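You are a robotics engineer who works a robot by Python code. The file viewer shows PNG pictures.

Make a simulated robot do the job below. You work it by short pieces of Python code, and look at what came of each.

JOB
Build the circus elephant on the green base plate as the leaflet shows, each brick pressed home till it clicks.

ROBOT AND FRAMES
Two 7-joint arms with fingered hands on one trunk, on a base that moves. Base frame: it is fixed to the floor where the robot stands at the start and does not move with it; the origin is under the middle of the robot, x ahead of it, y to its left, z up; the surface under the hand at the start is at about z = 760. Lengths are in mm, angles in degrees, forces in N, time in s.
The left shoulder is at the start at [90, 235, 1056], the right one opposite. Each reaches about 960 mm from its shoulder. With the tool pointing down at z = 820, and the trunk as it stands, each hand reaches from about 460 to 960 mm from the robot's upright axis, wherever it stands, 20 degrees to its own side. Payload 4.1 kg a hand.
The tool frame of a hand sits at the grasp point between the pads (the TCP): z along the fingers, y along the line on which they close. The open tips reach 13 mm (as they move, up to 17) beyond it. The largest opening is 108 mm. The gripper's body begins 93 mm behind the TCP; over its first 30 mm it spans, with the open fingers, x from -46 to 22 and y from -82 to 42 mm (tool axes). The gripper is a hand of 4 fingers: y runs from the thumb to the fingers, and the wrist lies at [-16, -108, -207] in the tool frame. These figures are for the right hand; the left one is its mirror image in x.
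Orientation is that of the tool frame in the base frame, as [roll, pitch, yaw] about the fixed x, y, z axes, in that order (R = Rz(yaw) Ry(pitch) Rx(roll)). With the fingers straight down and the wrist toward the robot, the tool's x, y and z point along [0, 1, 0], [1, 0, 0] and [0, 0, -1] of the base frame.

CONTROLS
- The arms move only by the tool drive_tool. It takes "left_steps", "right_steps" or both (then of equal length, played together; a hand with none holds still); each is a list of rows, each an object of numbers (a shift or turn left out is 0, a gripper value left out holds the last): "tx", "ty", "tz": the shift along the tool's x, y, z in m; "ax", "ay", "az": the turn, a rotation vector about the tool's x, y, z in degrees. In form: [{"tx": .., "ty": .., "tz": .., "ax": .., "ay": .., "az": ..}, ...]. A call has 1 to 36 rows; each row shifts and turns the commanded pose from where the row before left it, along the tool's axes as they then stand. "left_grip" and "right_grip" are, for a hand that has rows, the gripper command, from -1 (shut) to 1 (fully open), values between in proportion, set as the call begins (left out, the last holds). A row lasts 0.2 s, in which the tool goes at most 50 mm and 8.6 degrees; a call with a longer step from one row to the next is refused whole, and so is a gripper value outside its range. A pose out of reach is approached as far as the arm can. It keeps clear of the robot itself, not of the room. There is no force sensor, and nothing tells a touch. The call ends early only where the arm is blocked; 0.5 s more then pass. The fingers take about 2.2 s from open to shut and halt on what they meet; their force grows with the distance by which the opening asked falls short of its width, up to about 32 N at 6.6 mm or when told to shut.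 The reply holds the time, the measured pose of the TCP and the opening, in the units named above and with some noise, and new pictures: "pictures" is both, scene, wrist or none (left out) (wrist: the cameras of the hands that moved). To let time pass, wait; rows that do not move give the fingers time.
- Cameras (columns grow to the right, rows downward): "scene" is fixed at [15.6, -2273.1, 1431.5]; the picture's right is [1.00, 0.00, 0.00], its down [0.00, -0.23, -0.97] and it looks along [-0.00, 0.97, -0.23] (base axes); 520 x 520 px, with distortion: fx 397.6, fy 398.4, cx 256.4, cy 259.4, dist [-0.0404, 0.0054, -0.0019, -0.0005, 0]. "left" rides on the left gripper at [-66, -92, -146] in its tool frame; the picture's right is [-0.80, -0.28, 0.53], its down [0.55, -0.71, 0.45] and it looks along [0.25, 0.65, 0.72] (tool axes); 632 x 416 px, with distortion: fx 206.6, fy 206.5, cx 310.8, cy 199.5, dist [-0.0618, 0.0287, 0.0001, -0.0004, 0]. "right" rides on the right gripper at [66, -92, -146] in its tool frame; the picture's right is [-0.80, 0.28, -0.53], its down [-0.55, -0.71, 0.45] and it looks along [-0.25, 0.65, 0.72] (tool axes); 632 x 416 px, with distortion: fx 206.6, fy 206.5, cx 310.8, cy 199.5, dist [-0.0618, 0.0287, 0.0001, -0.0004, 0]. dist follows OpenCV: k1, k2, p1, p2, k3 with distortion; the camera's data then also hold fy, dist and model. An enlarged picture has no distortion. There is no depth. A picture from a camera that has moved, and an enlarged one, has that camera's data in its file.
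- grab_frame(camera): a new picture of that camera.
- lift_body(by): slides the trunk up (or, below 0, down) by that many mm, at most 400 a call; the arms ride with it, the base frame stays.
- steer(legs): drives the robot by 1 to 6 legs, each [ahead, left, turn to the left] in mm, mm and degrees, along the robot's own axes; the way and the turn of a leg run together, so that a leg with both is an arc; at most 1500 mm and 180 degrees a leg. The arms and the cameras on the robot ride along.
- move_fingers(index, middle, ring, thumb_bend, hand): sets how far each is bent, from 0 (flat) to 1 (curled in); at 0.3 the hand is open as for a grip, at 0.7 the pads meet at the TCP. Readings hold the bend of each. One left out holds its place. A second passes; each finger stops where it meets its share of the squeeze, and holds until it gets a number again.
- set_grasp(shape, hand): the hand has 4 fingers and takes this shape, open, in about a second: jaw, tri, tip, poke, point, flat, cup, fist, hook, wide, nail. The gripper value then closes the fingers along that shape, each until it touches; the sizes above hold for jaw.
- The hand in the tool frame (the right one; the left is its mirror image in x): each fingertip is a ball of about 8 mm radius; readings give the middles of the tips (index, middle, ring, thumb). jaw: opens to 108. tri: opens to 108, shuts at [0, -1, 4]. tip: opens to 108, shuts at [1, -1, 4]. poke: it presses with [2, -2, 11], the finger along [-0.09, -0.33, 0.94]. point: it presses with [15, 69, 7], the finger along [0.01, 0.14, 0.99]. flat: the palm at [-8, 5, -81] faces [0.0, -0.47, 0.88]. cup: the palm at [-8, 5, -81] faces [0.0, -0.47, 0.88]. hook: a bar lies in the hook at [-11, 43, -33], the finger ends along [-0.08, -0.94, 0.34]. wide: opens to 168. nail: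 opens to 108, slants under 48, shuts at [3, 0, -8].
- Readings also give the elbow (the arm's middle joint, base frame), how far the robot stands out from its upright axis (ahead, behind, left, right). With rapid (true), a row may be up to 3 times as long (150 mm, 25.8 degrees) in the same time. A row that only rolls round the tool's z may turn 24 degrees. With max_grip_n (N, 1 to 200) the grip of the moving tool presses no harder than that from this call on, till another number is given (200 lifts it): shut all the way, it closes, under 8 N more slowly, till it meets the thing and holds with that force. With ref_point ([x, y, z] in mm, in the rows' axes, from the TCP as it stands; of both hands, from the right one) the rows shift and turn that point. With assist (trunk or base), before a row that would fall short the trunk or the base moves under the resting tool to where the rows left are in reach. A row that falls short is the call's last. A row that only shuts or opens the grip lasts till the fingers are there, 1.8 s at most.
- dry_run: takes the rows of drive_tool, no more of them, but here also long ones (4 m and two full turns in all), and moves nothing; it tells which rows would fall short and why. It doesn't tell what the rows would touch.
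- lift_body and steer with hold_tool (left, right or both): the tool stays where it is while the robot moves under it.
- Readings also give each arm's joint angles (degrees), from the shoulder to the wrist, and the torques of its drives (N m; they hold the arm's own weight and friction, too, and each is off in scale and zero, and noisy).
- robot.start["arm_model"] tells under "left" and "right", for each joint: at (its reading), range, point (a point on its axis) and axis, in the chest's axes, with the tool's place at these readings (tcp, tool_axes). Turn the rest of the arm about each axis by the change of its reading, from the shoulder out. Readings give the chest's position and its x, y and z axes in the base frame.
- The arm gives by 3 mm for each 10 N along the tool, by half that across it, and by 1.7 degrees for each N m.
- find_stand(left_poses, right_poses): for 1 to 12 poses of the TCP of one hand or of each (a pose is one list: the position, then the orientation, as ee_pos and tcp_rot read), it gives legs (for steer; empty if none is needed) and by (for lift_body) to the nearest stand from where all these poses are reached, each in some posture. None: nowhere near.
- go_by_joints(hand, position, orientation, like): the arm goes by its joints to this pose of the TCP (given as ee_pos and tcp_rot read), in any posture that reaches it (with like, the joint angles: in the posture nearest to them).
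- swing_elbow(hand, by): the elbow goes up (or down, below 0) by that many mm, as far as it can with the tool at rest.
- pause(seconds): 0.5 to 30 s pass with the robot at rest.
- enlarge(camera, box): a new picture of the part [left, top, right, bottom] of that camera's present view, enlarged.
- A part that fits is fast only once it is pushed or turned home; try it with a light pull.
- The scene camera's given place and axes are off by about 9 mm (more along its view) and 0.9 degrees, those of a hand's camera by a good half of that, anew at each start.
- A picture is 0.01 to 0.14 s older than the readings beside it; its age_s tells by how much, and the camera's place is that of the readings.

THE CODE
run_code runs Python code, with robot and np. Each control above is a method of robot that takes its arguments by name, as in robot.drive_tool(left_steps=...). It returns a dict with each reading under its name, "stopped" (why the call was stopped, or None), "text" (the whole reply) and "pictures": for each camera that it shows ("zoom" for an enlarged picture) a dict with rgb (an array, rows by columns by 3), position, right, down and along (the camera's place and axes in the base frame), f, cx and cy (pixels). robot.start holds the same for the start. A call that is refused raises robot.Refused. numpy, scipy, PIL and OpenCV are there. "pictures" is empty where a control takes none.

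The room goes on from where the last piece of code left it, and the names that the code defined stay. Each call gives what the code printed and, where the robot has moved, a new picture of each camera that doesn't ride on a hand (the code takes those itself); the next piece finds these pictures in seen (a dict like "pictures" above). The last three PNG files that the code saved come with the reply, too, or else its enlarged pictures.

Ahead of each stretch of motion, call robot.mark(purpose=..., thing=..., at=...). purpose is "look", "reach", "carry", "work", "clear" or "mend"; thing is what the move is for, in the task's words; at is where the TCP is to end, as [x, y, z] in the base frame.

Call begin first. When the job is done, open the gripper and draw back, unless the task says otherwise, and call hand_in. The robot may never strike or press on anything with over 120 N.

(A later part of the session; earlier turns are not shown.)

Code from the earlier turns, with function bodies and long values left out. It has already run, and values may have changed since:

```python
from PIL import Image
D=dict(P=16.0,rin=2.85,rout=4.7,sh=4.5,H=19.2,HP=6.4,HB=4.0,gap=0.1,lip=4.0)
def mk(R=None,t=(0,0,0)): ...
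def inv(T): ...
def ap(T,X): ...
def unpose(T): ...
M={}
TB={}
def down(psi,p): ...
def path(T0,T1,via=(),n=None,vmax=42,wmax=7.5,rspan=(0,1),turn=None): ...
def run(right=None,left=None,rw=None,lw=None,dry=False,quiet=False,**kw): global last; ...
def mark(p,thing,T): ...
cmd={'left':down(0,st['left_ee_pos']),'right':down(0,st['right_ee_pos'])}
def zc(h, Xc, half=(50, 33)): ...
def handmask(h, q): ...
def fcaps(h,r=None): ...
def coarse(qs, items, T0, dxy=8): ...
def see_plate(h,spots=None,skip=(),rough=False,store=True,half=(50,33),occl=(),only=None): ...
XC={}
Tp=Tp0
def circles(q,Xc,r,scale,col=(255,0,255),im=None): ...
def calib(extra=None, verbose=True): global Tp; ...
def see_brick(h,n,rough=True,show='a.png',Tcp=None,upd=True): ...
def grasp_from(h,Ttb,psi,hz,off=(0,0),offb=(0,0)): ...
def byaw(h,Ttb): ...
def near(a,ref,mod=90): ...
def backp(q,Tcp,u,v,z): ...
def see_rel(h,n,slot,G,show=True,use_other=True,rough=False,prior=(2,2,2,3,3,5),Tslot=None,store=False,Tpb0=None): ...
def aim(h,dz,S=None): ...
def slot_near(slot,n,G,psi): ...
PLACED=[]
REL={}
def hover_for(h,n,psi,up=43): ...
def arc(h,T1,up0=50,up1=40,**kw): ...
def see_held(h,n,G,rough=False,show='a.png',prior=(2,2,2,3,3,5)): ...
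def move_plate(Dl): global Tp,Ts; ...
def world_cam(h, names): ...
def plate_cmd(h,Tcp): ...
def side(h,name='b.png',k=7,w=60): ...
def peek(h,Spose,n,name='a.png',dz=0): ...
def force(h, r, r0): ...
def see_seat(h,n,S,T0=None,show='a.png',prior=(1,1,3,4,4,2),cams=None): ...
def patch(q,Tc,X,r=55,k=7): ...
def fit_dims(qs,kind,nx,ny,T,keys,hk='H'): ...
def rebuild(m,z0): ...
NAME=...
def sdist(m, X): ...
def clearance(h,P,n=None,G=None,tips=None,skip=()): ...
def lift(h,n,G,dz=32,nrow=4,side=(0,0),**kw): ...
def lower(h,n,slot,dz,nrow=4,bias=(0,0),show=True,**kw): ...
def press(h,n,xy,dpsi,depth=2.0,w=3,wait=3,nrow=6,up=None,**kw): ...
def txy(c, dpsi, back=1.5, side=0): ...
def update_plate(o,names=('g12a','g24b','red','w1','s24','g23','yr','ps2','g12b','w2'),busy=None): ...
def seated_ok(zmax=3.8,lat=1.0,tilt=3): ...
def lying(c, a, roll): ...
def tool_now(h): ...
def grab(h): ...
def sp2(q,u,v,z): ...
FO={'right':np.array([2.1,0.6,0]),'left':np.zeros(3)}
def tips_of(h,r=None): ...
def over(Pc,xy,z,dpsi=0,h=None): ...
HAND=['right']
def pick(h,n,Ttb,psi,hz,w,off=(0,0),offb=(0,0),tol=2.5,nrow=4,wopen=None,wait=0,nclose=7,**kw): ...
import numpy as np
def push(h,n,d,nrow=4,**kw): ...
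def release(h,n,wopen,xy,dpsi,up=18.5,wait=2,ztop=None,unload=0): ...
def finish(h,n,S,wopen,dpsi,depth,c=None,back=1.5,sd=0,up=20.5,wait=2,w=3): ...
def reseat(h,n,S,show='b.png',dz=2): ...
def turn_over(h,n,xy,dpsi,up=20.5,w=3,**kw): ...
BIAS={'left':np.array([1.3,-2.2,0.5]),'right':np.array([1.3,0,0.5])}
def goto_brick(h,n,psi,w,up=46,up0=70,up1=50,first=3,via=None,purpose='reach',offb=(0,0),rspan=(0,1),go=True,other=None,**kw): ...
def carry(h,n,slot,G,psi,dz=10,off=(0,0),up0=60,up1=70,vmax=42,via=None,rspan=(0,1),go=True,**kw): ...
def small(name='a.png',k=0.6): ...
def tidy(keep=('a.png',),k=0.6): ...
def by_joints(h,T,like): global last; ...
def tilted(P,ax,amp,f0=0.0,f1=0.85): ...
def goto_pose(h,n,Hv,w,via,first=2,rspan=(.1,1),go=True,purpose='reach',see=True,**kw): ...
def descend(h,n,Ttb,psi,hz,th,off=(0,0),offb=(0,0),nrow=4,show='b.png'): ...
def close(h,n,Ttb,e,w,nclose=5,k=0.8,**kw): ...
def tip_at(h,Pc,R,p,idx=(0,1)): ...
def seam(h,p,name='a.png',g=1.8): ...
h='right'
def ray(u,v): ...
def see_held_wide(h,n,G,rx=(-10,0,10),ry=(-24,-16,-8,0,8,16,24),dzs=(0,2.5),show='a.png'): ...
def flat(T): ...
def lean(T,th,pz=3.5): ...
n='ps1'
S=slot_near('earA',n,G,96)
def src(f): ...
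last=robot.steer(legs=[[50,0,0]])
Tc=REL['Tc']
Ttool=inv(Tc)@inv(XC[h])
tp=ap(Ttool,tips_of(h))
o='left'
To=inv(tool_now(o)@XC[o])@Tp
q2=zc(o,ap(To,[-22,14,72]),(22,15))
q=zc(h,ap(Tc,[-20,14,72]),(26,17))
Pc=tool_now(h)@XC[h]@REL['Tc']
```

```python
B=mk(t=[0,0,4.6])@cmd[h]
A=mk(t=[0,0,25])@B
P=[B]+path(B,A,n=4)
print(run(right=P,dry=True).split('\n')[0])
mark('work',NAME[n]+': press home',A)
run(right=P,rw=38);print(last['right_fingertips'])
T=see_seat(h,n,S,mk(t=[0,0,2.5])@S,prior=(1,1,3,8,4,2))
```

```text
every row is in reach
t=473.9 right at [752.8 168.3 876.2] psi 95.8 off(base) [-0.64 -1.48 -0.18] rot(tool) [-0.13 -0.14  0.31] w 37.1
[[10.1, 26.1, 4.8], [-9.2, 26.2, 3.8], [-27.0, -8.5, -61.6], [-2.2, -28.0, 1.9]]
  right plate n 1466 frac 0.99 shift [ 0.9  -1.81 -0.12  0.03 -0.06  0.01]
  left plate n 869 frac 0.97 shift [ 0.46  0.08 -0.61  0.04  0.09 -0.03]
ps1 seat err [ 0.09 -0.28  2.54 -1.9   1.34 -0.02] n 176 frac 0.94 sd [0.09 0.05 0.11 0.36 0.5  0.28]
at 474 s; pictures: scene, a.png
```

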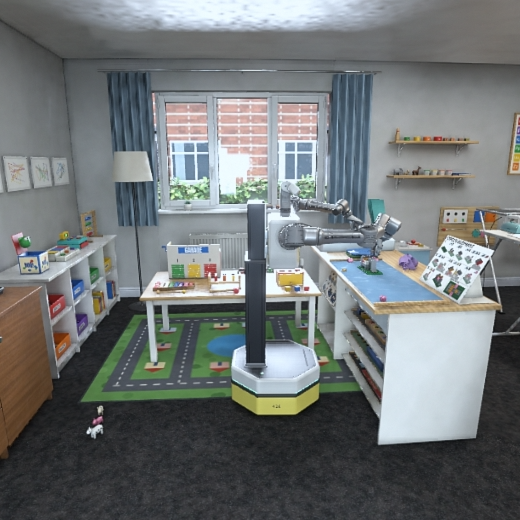

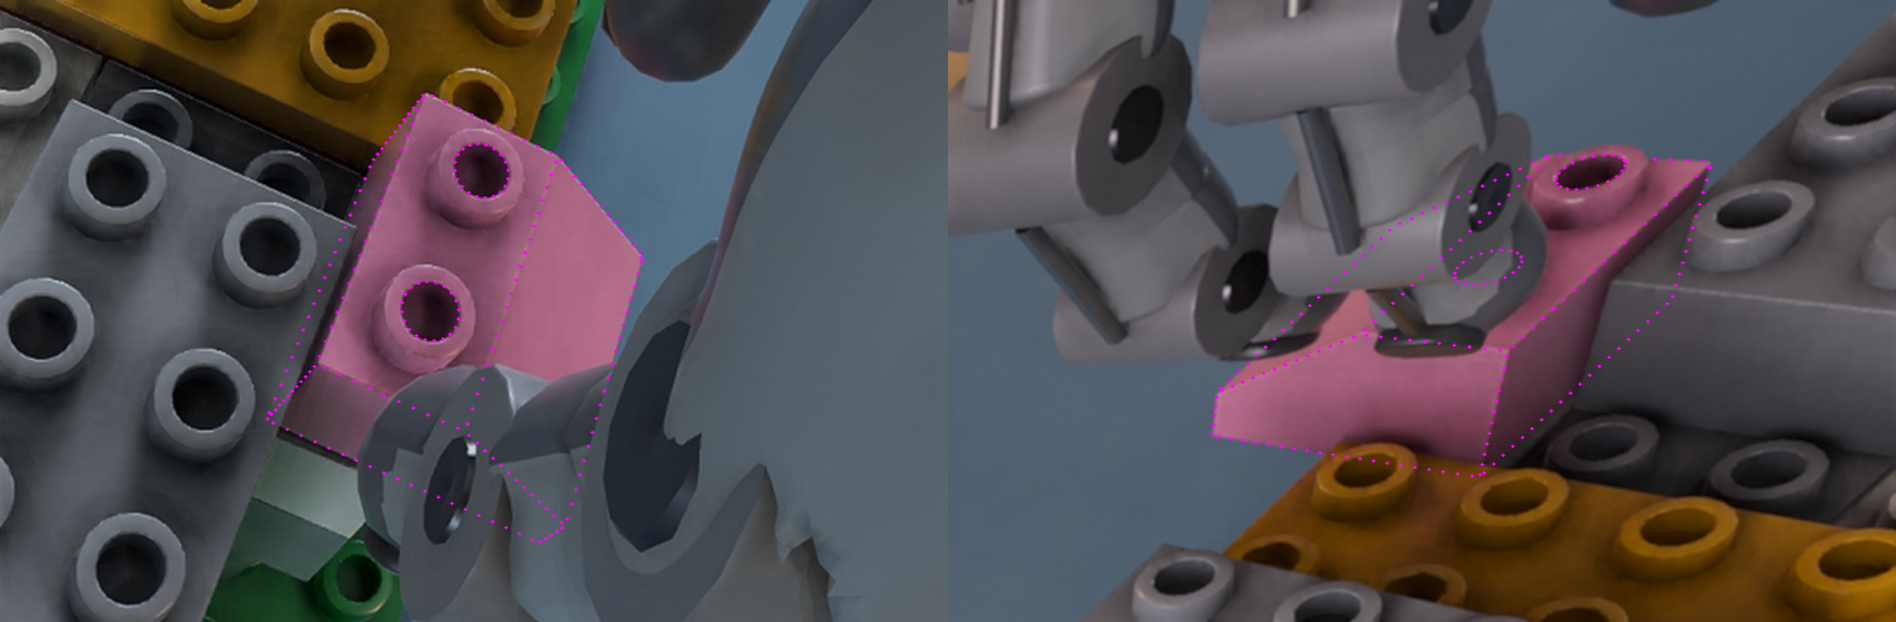

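```python
Pc=plate_cmd(h,REL['Tc']);zt=86.8;REL.update(Pc=Pc,zt=zt)
xy=(1.2,28.0);dpsi=66
A0=over(Pc,xy,zt+20.5,dpsi,h);A1=over(Pc,xy,zt+3.5,dpsi,h)
P=path(cmd[h],A0,n=5)+path(A0,A1,n=5)
print(run(right=P,dry=True))
print(np.round(ap(inv(Pc)@A1,np.array([[9.4,9,4],[-9.5,9,4],[0,-10.5,4]])+FO[h]),1))
```

```text
every row is in reach
right fingertips at the last pose, as now bent (base frame): [[752.0, 196.0, 853.0], [771.0, 191.0, 854.0], [777.0, 152.0, 919.0], [747.0, 141.0, 855.0]]
[[-10.8  23.1  86.3]
 [ -3.2  40.3  86.3]
 [ 10.8  23.7  86.3]]
at 474 s; pictures: scene
```

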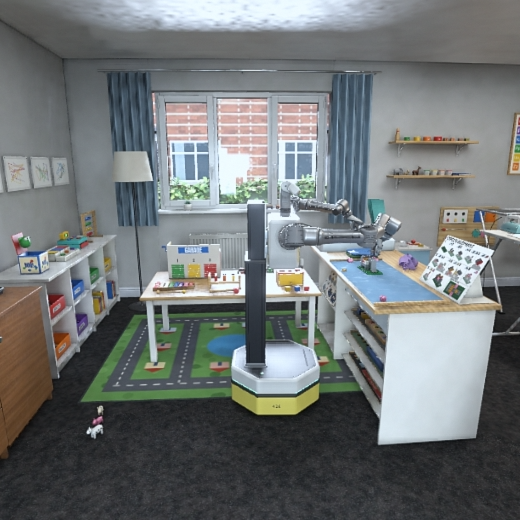

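```python
mark('work',NAME[n]+': press home',A1);r0=last
run(right=P,rw=3,max_grip_n=30);print(last['right_fingertips'],'F',force(h,last,r0))
T=see_seat(h,n,S,prior=(1,1,3,8,4,2))
```

```text
t=476.4 right at [753.8 170.4 865.1] psi 72.6 off(base) [-0.26  2.18  6.34] rot(tool) [-0.5  0.1  0.2] w 3.4
[[8.9, 7.2, 4.2], [-9.7, 9.2, 4.3], [-26.9, -7.9, -60.0], [2.3, -4.1, 2.4]] F [  3.89  -2.22 -14.81]
  right plate n 1304 frac 0.98 shift [ 0.12 -0.9   0.01  0.   -0.03  0.01]
  left plate n 868 frac 0.97 shift [ 0.16 -0.27 -0.88  0.02  0.14 -0.06]
ps1 seat err [ 0.22 -0.06 -0.19 -0.48  0.31  0.31] n 100 frac 0.88 sd [0.15 0.1  0.19 0.43 0.63 0.36]
at 476 s; pictures: scene, a.png
```

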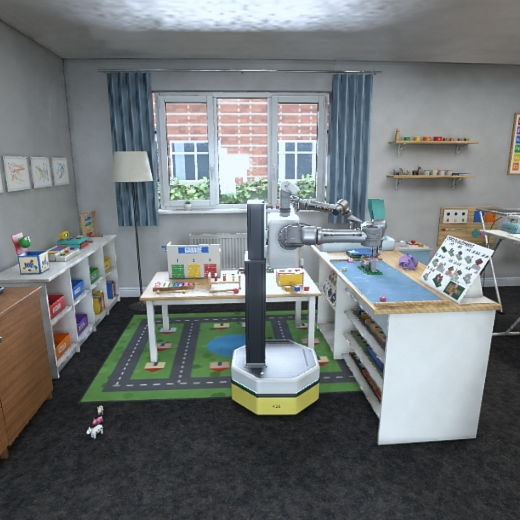

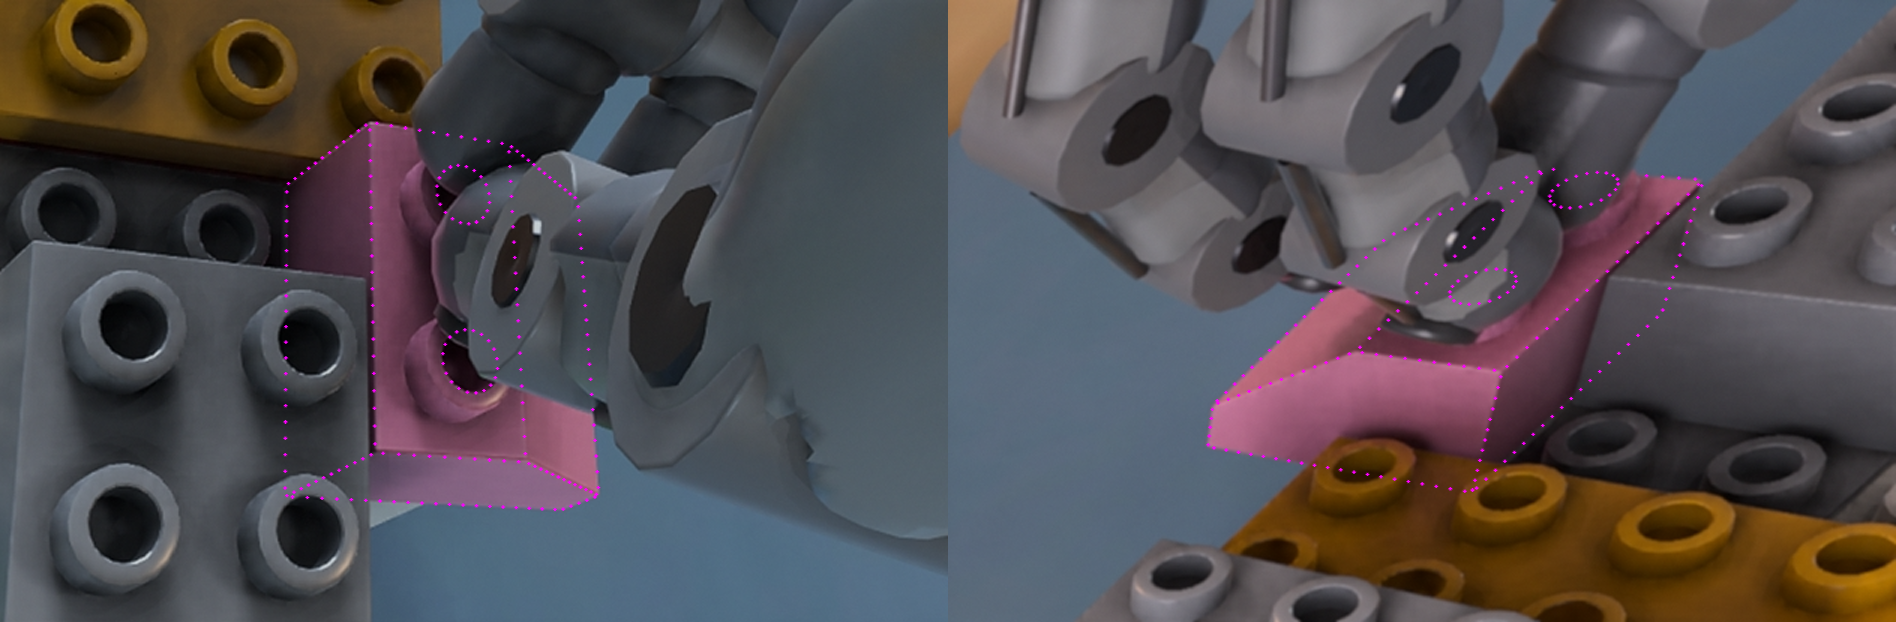

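```python
PLACED.append(n);TB[n]=S
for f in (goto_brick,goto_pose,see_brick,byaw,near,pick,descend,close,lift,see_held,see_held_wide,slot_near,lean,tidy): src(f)
print([k for k in TB if k not in PLACED])
for k in ('ps2','pr','yr'): print(k,np.round(unpose(TB[k]),1))
print(np.round(unpose(Tp),2))
```

```text
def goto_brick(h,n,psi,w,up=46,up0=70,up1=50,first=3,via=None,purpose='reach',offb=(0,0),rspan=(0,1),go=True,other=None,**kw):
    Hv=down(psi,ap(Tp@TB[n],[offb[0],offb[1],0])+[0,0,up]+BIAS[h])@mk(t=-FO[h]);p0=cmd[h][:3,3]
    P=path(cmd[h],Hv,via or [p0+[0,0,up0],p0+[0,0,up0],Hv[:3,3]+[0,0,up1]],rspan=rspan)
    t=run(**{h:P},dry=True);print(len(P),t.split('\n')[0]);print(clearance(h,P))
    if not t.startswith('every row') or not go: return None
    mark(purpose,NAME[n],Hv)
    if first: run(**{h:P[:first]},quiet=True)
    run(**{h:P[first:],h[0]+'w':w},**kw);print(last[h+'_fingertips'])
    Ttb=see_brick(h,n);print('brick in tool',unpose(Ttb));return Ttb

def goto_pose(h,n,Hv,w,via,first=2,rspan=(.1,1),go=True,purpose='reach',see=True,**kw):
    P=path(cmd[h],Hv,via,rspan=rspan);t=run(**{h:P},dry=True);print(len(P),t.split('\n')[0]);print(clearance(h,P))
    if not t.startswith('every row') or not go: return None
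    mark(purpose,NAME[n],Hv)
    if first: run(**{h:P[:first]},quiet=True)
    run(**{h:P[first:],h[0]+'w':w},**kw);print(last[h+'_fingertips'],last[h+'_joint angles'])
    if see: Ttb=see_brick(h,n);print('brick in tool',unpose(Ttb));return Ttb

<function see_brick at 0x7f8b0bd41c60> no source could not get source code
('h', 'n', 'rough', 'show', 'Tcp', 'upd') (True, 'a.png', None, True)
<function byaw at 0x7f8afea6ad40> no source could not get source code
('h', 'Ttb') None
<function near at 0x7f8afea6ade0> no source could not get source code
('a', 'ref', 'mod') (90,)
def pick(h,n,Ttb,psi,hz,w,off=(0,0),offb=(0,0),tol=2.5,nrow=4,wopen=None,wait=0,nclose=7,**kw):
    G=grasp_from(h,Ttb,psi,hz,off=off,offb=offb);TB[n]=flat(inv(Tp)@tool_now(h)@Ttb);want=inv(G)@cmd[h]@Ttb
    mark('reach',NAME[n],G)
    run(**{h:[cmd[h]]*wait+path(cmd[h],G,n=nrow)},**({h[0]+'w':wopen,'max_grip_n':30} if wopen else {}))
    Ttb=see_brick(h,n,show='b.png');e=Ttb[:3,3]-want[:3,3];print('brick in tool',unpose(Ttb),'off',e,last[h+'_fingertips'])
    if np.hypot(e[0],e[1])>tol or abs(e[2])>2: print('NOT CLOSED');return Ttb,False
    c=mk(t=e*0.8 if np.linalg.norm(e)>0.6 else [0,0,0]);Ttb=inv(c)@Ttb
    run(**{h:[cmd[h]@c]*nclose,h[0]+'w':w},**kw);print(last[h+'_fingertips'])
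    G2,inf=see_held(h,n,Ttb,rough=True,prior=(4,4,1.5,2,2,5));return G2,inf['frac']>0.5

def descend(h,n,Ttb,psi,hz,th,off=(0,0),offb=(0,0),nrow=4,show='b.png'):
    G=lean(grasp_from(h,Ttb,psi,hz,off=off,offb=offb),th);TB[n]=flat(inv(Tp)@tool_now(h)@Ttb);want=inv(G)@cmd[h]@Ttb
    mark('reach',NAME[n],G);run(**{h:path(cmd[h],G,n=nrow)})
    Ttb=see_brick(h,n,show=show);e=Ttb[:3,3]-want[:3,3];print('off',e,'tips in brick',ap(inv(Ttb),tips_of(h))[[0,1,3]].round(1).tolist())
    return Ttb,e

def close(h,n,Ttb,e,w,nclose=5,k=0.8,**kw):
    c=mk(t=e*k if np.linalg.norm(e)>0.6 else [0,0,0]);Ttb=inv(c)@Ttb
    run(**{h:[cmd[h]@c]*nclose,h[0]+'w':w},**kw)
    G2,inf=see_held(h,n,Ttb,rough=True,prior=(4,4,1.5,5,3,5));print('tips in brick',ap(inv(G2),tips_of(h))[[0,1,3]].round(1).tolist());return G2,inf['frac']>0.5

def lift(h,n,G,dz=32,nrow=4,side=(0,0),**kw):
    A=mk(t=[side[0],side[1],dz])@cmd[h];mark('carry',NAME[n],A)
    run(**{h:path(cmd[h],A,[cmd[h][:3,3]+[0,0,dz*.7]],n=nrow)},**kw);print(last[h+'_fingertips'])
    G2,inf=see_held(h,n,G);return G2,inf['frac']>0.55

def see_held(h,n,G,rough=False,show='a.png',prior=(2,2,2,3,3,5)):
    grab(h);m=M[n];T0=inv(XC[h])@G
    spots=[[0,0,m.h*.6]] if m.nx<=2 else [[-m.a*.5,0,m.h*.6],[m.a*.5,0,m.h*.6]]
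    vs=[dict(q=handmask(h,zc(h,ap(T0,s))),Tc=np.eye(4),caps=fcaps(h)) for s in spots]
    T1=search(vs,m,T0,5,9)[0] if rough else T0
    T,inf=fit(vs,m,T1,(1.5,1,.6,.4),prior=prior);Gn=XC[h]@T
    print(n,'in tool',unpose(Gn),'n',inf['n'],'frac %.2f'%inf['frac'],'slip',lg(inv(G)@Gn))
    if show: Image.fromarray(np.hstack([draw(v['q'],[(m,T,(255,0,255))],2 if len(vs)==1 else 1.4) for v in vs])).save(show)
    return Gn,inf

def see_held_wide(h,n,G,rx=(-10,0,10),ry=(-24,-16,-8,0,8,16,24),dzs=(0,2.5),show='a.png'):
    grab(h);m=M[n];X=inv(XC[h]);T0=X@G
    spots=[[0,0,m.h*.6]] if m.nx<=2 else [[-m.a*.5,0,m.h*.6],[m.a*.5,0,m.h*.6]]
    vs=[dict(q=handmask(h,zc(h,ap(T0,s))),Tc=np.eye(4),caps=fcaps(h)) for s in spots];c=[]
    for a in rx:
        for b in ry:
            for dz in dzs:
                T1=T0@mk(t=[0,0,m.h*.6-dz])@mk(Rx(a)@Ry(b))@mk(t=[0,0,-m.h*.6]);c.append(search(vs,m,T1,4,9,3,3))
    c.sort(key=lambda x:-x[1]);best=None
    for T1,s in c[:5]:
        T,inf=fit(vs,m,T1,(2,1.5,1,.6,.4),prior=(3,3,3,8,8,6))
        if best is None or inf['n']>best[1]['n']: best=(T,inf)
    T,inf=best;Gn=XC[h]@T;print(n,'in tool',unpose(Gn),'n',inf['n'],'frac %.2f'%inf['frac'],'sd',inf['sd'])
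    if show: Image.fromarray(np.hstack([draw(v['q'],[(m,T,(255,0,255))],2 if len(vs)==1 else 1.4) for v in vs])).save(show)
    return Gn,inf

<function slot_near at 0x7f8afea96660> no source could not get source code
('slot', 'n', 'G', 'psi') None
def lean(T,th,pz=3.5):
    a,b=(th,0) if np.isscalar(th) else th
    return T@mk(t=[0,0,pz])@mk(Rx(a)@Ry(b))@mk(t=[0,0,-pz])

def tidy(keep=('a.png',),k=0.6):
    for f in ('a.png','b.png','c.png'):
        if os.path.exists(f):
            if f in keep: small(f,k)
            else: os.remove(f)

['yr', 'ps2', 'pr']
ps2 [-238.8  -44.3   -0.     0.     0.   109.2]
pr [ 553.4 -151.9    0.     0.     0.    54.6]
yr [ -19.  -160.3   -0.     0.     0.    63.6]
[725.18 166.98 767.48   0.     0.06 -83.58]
at 476 s; pictures: none, as the robot has not moved
```

```python
TE=Tp@TB['ps2'];print(np.round(unpose(TE),1))
HvL=down(25.6,ap(TE,[0,4.5,0])+[0,0,50]+BIAS['left'])@mk(t=-FO['left'])
WR=down(55,[690,-110,905])
pr_=cmd['right'][:3,3];pl_=cmd['left'][:3,3]
PR=path(cmd['right'],WR,[pr_+[0,0,55],pr_+[0,0,55],pr_+[0,-10,65]],rspan=(.3,1));N=len(PR)
PL=path(cmd['left'],HvL,[HvL[:3,3]+[0,0,70]],n=N)
print(N,run(right=PR,left=PL,dry=True));print(clearance('right',PR));print(clearance('left',PL))
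print(np.round(np.array([T[:3,3] for T in PR]),0))
gl=down(25.6,ap(TE,[0,4.5,21]));pl=down(-83.6,ap(Tp,[0,-27.5,63.4+21]))
print(robot.find_stand(left_poses=[list(map(float,unpose(x))) for x in (gl,pl,down(-40,[564,169,770]),down(-40,ap(Tp,[32,0,110])))],right_poses=[list(map(float,unpose(x))) for x in (down(35,[635,-397,788]),down(70,ap(Tp,[32,0,104])))])['text'])
```

```text
[654.5 399.4 767.7   0.1  -0.   25.6]
10 every row is in reach
left fingertips at the last pose, as now bent (base frame): [[666.0, 399.0, 814.0], [658.0, 416.0, 815.0], [635.0, 425.0, 879.0], [645.0, 399.0, 815.0]]
right fingertips at the last pose, as now bent (base frame): [[685.0, -99.0, 900.0], [702.0, -108.0, 900.0], [706.0, -132.0, 964.0], [684.0, -112.0, 902.0]]
tip-ps1:-2 tip-ps1:19 - - - - - - - -
- - - - - - - - tip-ps2:22 tip-ps2:15
[[ 754.  168.  874.]
 [ 753.  163.  905.]
 [ 745.  127.  915.]
 [ 737.   88.  915.]
 [ 728.   50.  914.]
 [ 719.   12.  912.]
 [ 710.  -26.  910.]
 [ 701.  -64.  908.]
 [ 694.  -95.  906.]
 [ 690. -110.  905.]]
legs: []
by: 0.0
at 476 s; pictures: scene
```

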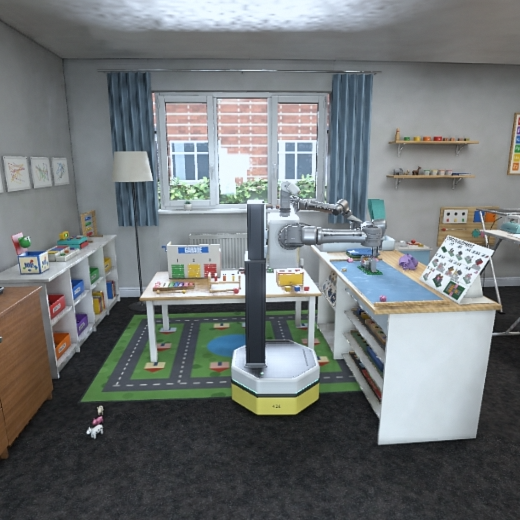

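```python
h='left';n='ps2';HAND[0]=h
mark('reach',NAME[n],HvL)
run(right=PR,left=PL)
last=robot.set_grasp(shape='tip',hand='left');print(last['left_fingertips'],last['left_bend'],last['left_width'],last['left_elbow'],last['left_joint angles'])
Ttb=see_brick(h,n);print('brick in tool',unpose(Ttb))
Image.fromarray(robot.grab_frame(camera='left')['pictures']['left']['rgb']).resize((1264,832)).save('b.png')
```

```text
t=479.0 right at [ 688.5 -109.6  903.8] psi 54.8 off(base) [-1.5  0.4 -1.2] rot(tool) [0.  0.  0.2] w 3.5
t=479.0 left at [653.4 403.5 818.3] psi 25.5 off(base) [0.2  2.59 0.07] rot(tool) [-0.3 -0.1  0.1] w 2.6
[[-2.3, 59.5, 3.8], [9.7, -3.4, -50.1], [27.4, -8.1, -60.1], [7.0, -60.9, 2.4]] [0.31, 0.92, 0.95, 0.26] 105.3 [295.2, 612.0, 1075.2] [36.9, 91.1, -52.9, 136.4, 41.0, -72.8, 93.7]
ps2 n 189 rms 0.42 frac 0.91 vs predicted [ -0.22   0.88  -0.44  -0.     0.02 -10.16] sd [0.19 0.18 0.42 0.18 0.18 0.25]
brick in tool [  -3.23   -1.73   51.14 -179.94   -0.32  100.09]
at 480 s; pictures: scene, a.png, b.png
```

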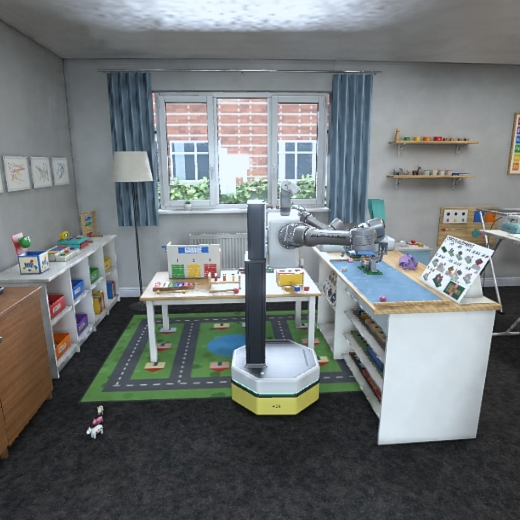

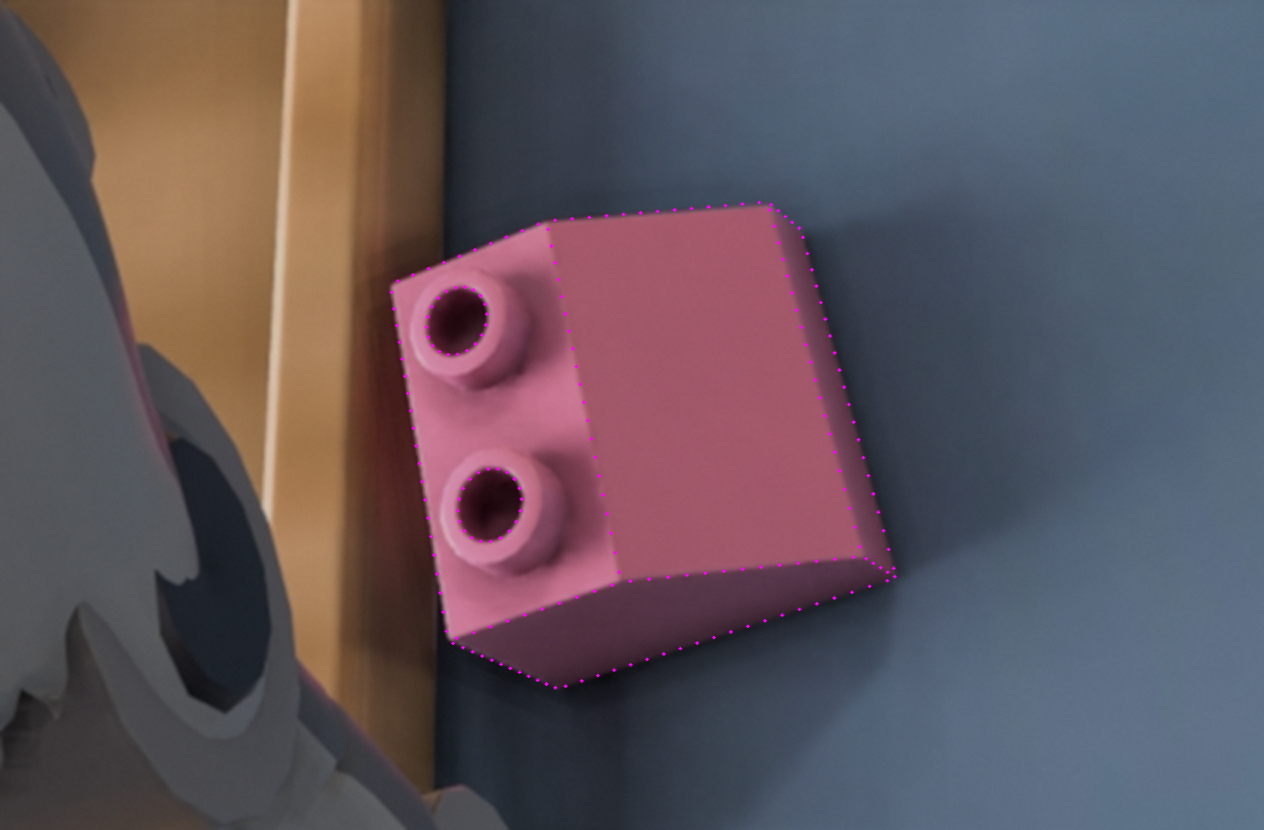

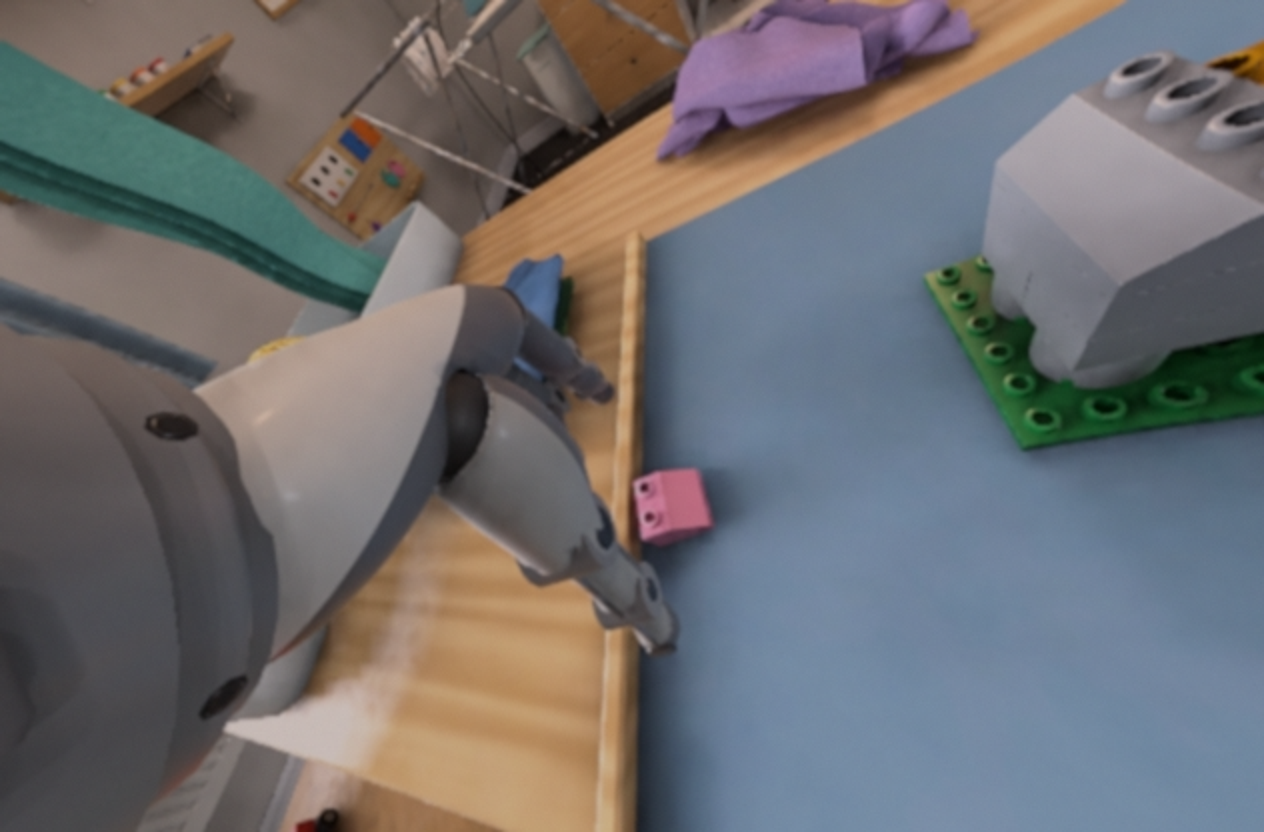

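```python
psi=byaw(h,Ttb);print(psi);psi=near(psi,20,180);print(psi)
Gp=grasp_from(h,Ttb,psi,20.0,off=(0,0),offb=(0,4.5));TB[n]=flat(inv(Tp)@tool_now(h)@Ttb);want=inv(Gp)@cmd[h]@Ttb
P=path(cmd[h],Gp,[cmd[h][:3,3]],n=7);print(run(left=P,dry=True).split('\n')[0]);print(unpose(want))
mark('reach',NAME[n],Gp);run(left=P,lw=44,max_grip_n=30)
Ttb=see_brick(h,n,show='a.png');e=Ttb[:3,3]-want[:3,3];print('off',e,'tips in brick',ap(inv(Ttb),tips_of(h))[[0,1,3]].round(1).tolist(),last['left_fingertips'])
tidy(('a.png',),0.7)
```

```text
15.505208119982438
15.505208119982438
every row is in reach
[  -4.5     0.7    20.   -179.94   -0.32   90.  ]
t=481.8 left at [651.9 405.3 787.3] psi 15.3 off(base) [0.74 3.89 0.21] rot(tool) [-0.2   0.5   0.21] w 44.8
ps2 n 170 rms 0.51 frac 0.91 vs predicted [ 0.06  0.44 -0.76  0.02  0.02  0.01] sd [0.21 0.17 0.36 0.18 0.18 0.25]
off [-0.67 -0.39  0.13] tips in brick [[29.1, 5.2, 15.6], [-3.9, 13.3, 70.7], [-32.0, 8.1, 17.2]] [[0.2, 28.8, 4.7], [8.6, -4.1, -50.5], [27.4, -8.1, -60.1], [3.0, -32.3, 2.9]]
at 482 s; pictures: scene, a.png
```

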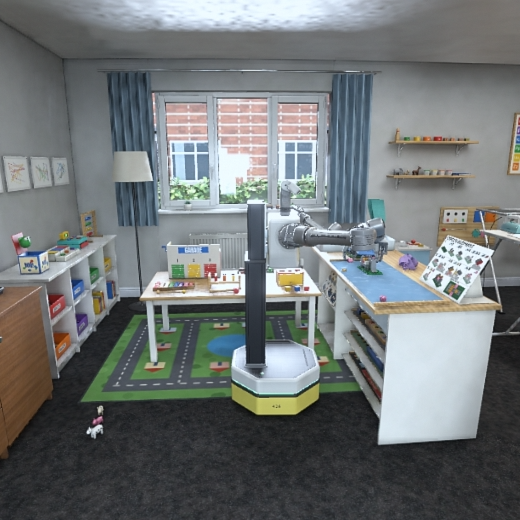

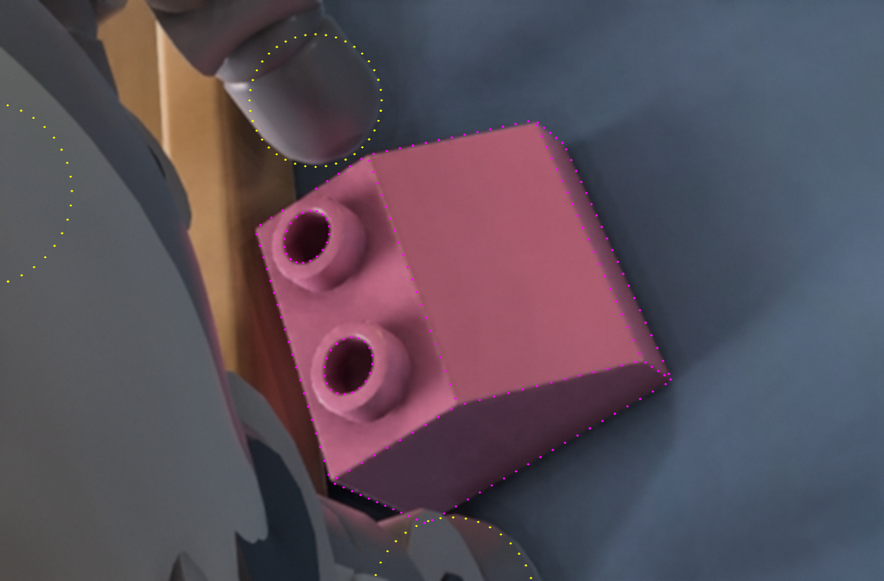

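```python
G,ok=close(h,n,Ttb,np.array([-0.8,1.1,0.0]),23,max_grip_n=10)
print(ok,last['left_fingertips'],last['left_bend'])
tidy(('a.png',),0.7)
```

```text
t=483.3 left at [652.7 403.8 787.8] psi 15.3 off(base) [0.52 2.77 0.71] rot(tool) [-0.2   0.4   0.21] w 27.8
ps2 in tool [  -4.77   -1.33   19.63 -179.94   -0.84   90.1 ] n 122 frac 0.85 slip [-0.76 -0.24  0.5   0.46  0.64 -0.19]
tips in brick [[22.1, 4.3, 15.6], [-3.4, 14.2, 76.6], [-21.4, 5.3, 15.7]]
True [[-0.5, 20.3, 4.3], [9.4, -4.3, -57.0], [27.2, -7.8, -65.2], [0.6, -23.2, 3.6]] [0.61, 0.96, 0.98, 0.59]
at 483 s; pictures: scene, a.png
```

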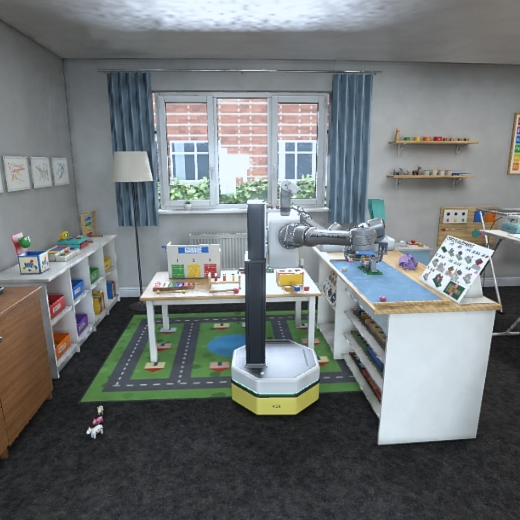

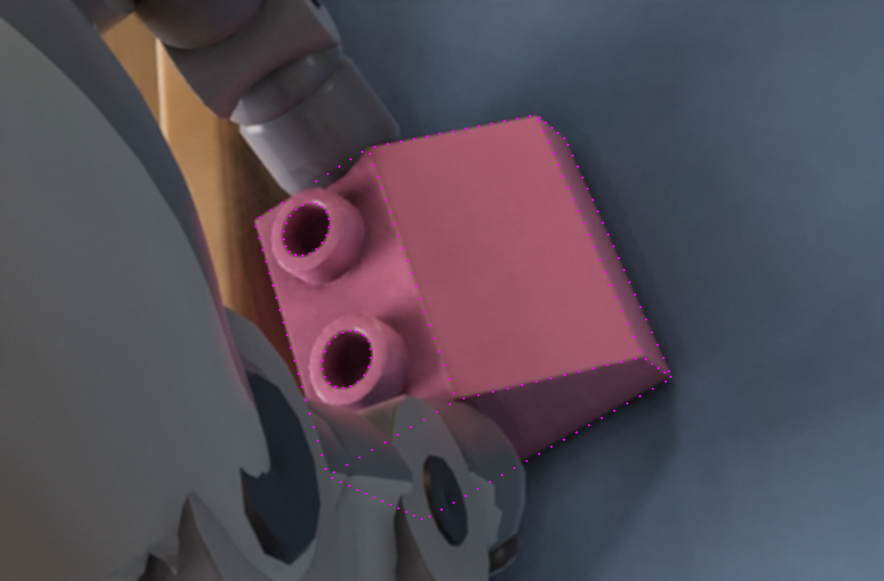

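```python
G,ok=lift(h,n,G,dz=36,side=(0,-6));print(ok,'tips in brick',ap(inv(G),tips_of(h))[[0,3]].round(1).tolist())
p0=cmd[h][:3,3]
Sx=slot_near('earB',n,G,-84);print(np.round(unpose(Sx),1));Hv=Tp@mk(t=[0,-4,11])@Sx@inv(G);p1=Hv[:3,3];print(np.round(unpose(Hv),1))
via=[p0+[0,0,90],p1+[-25,30,90],p1+[-2,0,55]]
S,ok=carry(h,n,'earB',G,-84,dz=11,off=(0,-4),via=via,rspan=(0,.85),go=False)
print(last['left_elbow'],last['left_joint angles'])
tidy(('a.png',),0.7)
```

```text
t=484.6 left at [654.7 399.3 824.4] psi 15.3 off(base) [2.52 4.27 1.31] rot(tool) [-0.2   0.4   0.21] w 27.5
[[-0.5, 20.3, 4.3], [8.4, -2.0, -62.4], [27.5, -4.6, -70.9], [0.6, -23.2, 3.6]]
ps2 in tool [  -4.85   -1.4    19.44 -179.88   -1.02   89.93] n 120 frac 0.83 slip [-0.08 -0.08  0.18  0.05  0.19  0.17]
True tips in brick [[22.1, 4.3, 15.5], [-21.4, 5.5, 15.5]]
[  0.  -32.   63.4   0.    0.    0. ]
[694.4 162.4 861.3 179.    0.1   6.3]
17 psi -83.7 every row is in reach
clearance on the way - - - - - - - - - - - - - - - g24a:9 yp:4
[285.9, 614.5, 1083.2] [36.0, 93.7, -52.2, 136.3, 42.3, -64.6, 84.5]
at 485 s; pictures: scene, a.png
```

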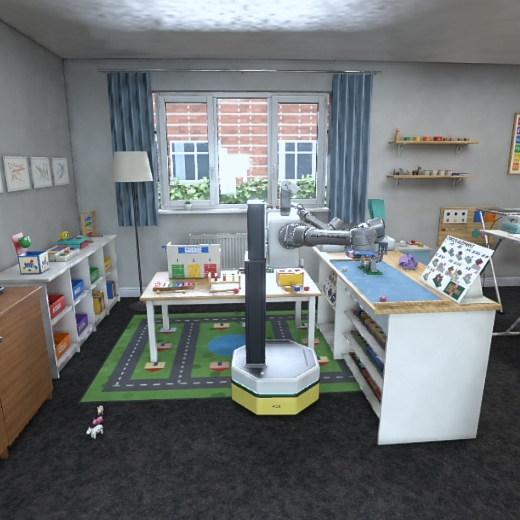

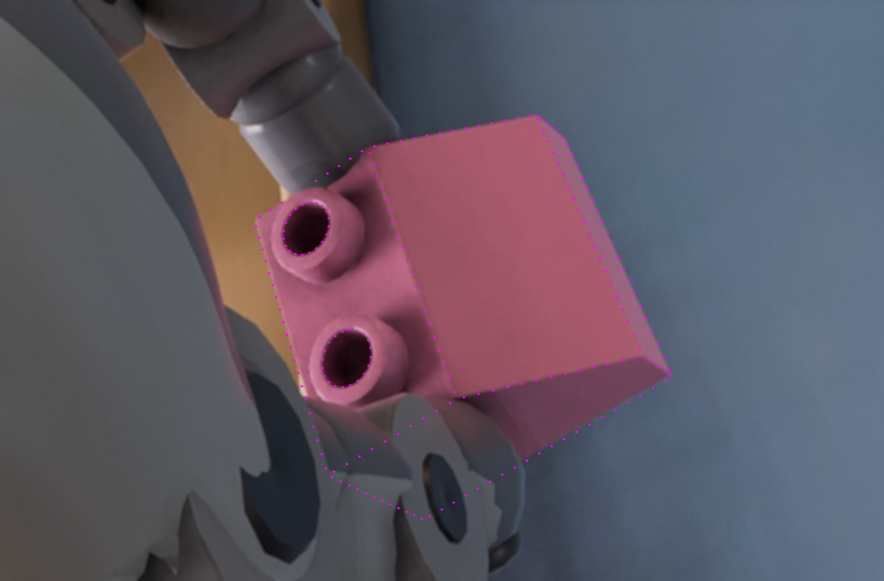

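```python
print(BIAS)
S,ok=carry(h,n,'earB',G,-84,dz=11.5,off=(1.0,-6),via=via,rspan=(0,.85),vmax=36)
print(last['left_elbow'],last['left_joint angles'])
r=see_rel(h,n,'earB',G,rough=True,Tslot=S)
```

```text
{'left': array([ 1.3, -2.2,  0.5]), 'right': array([1.3, 0. , 0.5])}
17 psi -83.7 every row is in reach
clearance on the way - - - - - - - - - - - - - - - g24a:9 yp:5
t=488.5 left at [694.6 161.5 862.7] psi -83.4 off(base) [0.79 2.56 0.36] rot(tool) [ 0.16  0.22 -0.25] w 27.5
[[-0.5, 20.3, 4.3], [8.4, -2.0, -62.4], [27.5, -4.6, -70.9], [0.6, -23.2, 3.6]]
[453.6, 528.8, 1028.3] [59.7, 65.4, -48.2, 116.9, 102.9, -64.0, -24.0]
plate n 1346 frac 0.97 shift [ 0.33 -0.49  0.59  0.15  0.06  0.04]  | other: plate n 892 frac 0.94
 own view: err [-1.42 -3.49 11.41 -0.21  0.28  0.27] n 131 frac 0.92 sd [0.26 0.2  0.43 0.46 0.56 0.3 ]
 both    : err [-1.09 -3.34 10.92 -0.34  0.21  0.19] n 203 frac 0.85 sd [0.09 0.1  0.13 0.43 0.5  0.27]
 slip in hand [ 0.62  0.31 -1.06 -0.44  0.04 -0.06]
at 489 s; pictures: scene, a.png
```

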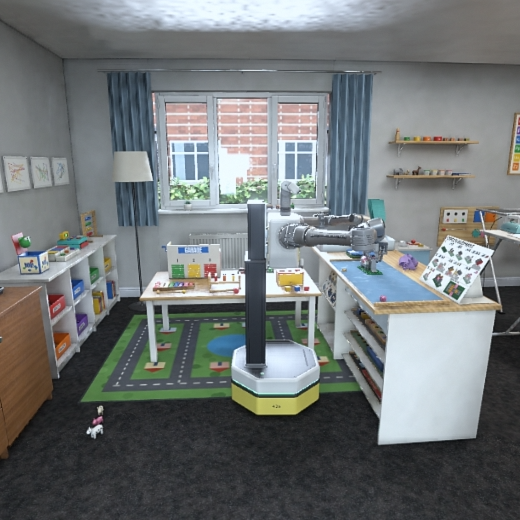

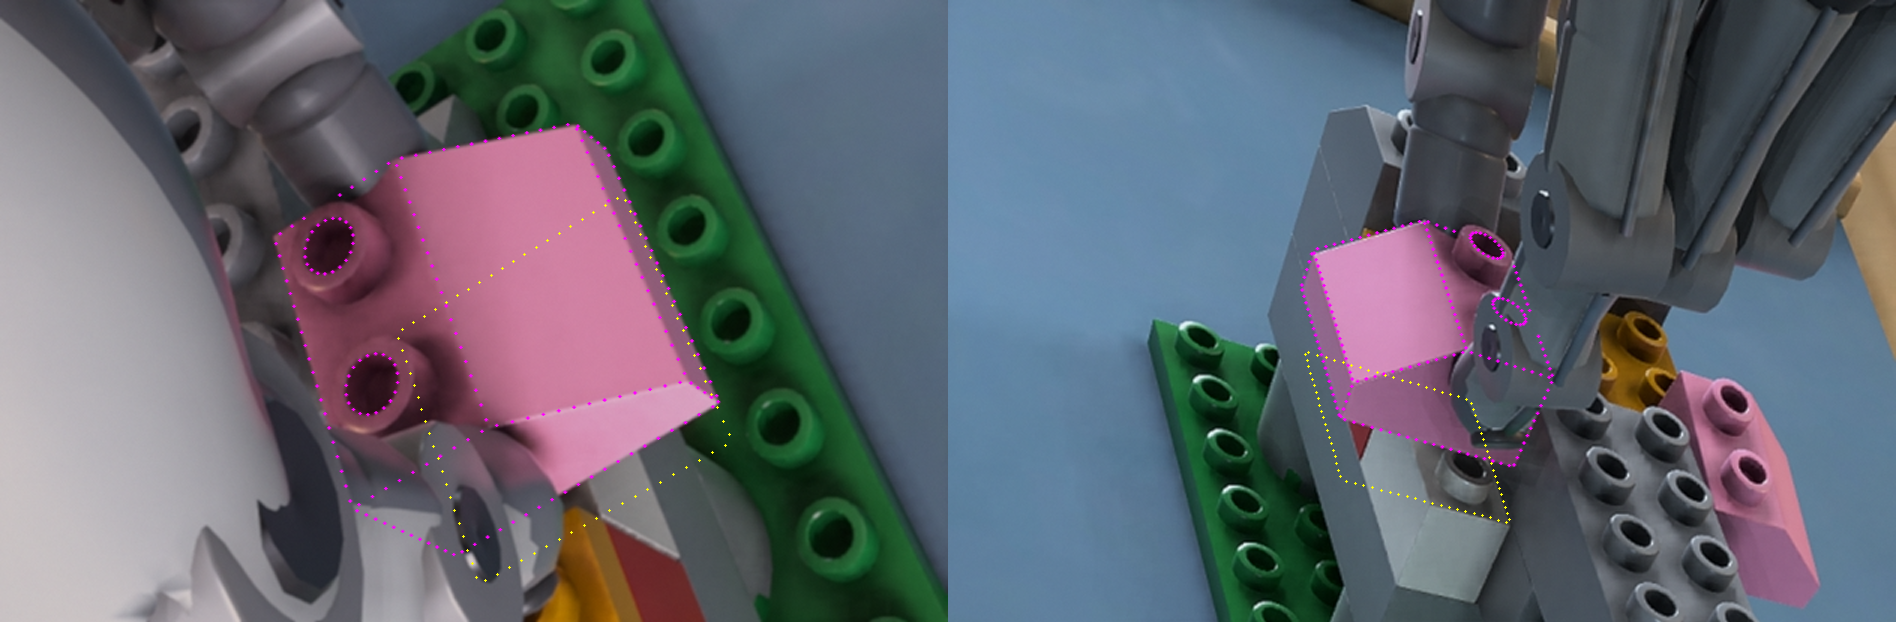

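```python
r=lower(h,n,'earB',0.8,nrow=5,bias=(0,0.0),rough=True)
Ttool=inv(REL['Tc'])@inv(XC[h]);print(np.round(ap(Ttool,tips_of(h))[[0,3]],1))
```

```text
t=490.0 left at [697.7 160.9 854.9] psi -83.9 off(base) [0.59 2.67 2.66] rot(tool) [0.18 0.27 0.06] w 28.4
[[-0.5, 20.3, 4.3], [8.4, -2.0, -62.4], [27.5, -4.6, -70.9], [0.6, -22.7, 2.1]]
plate n 1325 frac 0.99 shift [ 0.3  -0.35  0.6   0.15  0.02 -0.03]  | other: plate n 865 frac 0.94
 own view: err [-0.33 -0.11  3.3   1.32  0.21 -0.01] n 127 frac 0.92 sd [0.26 0.21 0.43 0.47 0.55 0.29]
 both    : err [-0.21 -0.04  3.14  1.38  0.14 -0.02] n 198 frac 0.84 sd [0.1  0.1  0.14 0.44 0.51 0.27]
 slip in hand [-0.18  0.38  0.24  1.31  0.22  0.17]
[[ 21.4 -28.6  83. ]
 [-21.6 -27.3  84.3]]
at 490 s; pictures: scene, a.png
```

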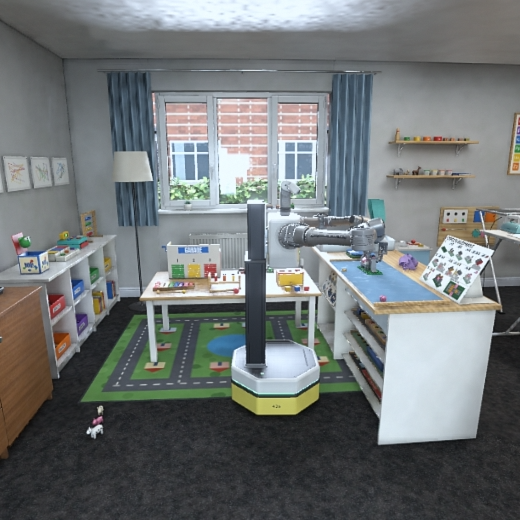

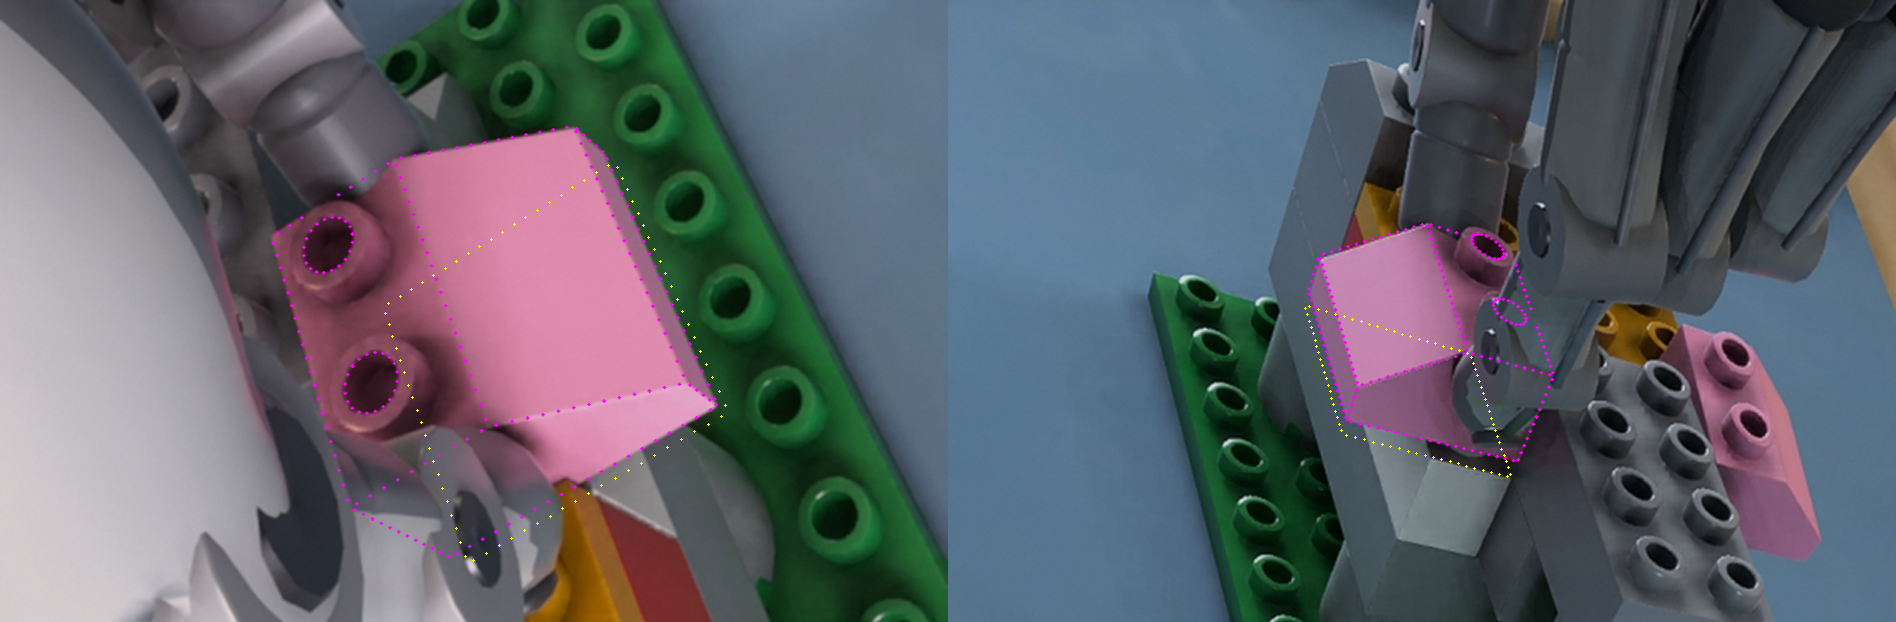

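```python
push(h,n,3.5,nrow=3)
r=see_rel(h,n,'earB',REL['G'],rough=True,Tslot=S)
```

```text
t=491.1 left at [697.6 160.7 854.6] psi -83.8 off(base) [0.49 2.47 5.86] rot(tool) [ 0.38  0.47 -0.04] w 29.1
[[-0.5, 19.8, 4.5], [8.4, -2.0, -62.4], [27.5, -4.6, -70.9], [0.6, -22.7, 2.1]] F [-0.76 -1.34 -6.2 ]
plate n 1329 frac 0.99 shift [ 0.38 -0.3   0.13  0.22  0.1  -0.14]  | other: plate n 868 frac 0.94
 own view: err [-0.47 -0.09  2.93  2.72  0.7  -1.09] n 126 frac 0.90 sd [0.26 0.2  0.43 0.47 0.55 0.29]
 both    : err [-0.39 -0.04  2.82  2.73  0.65 -1.12] n 197 frac 0.83 sd [0.1  0.09 0.14 0.41 0.51 0.26]
 slip in hand [-0.3  -0.02 -0.03  1.25  0.24 -1.2 ]
at 491 s; pictures: scene, a.png
```

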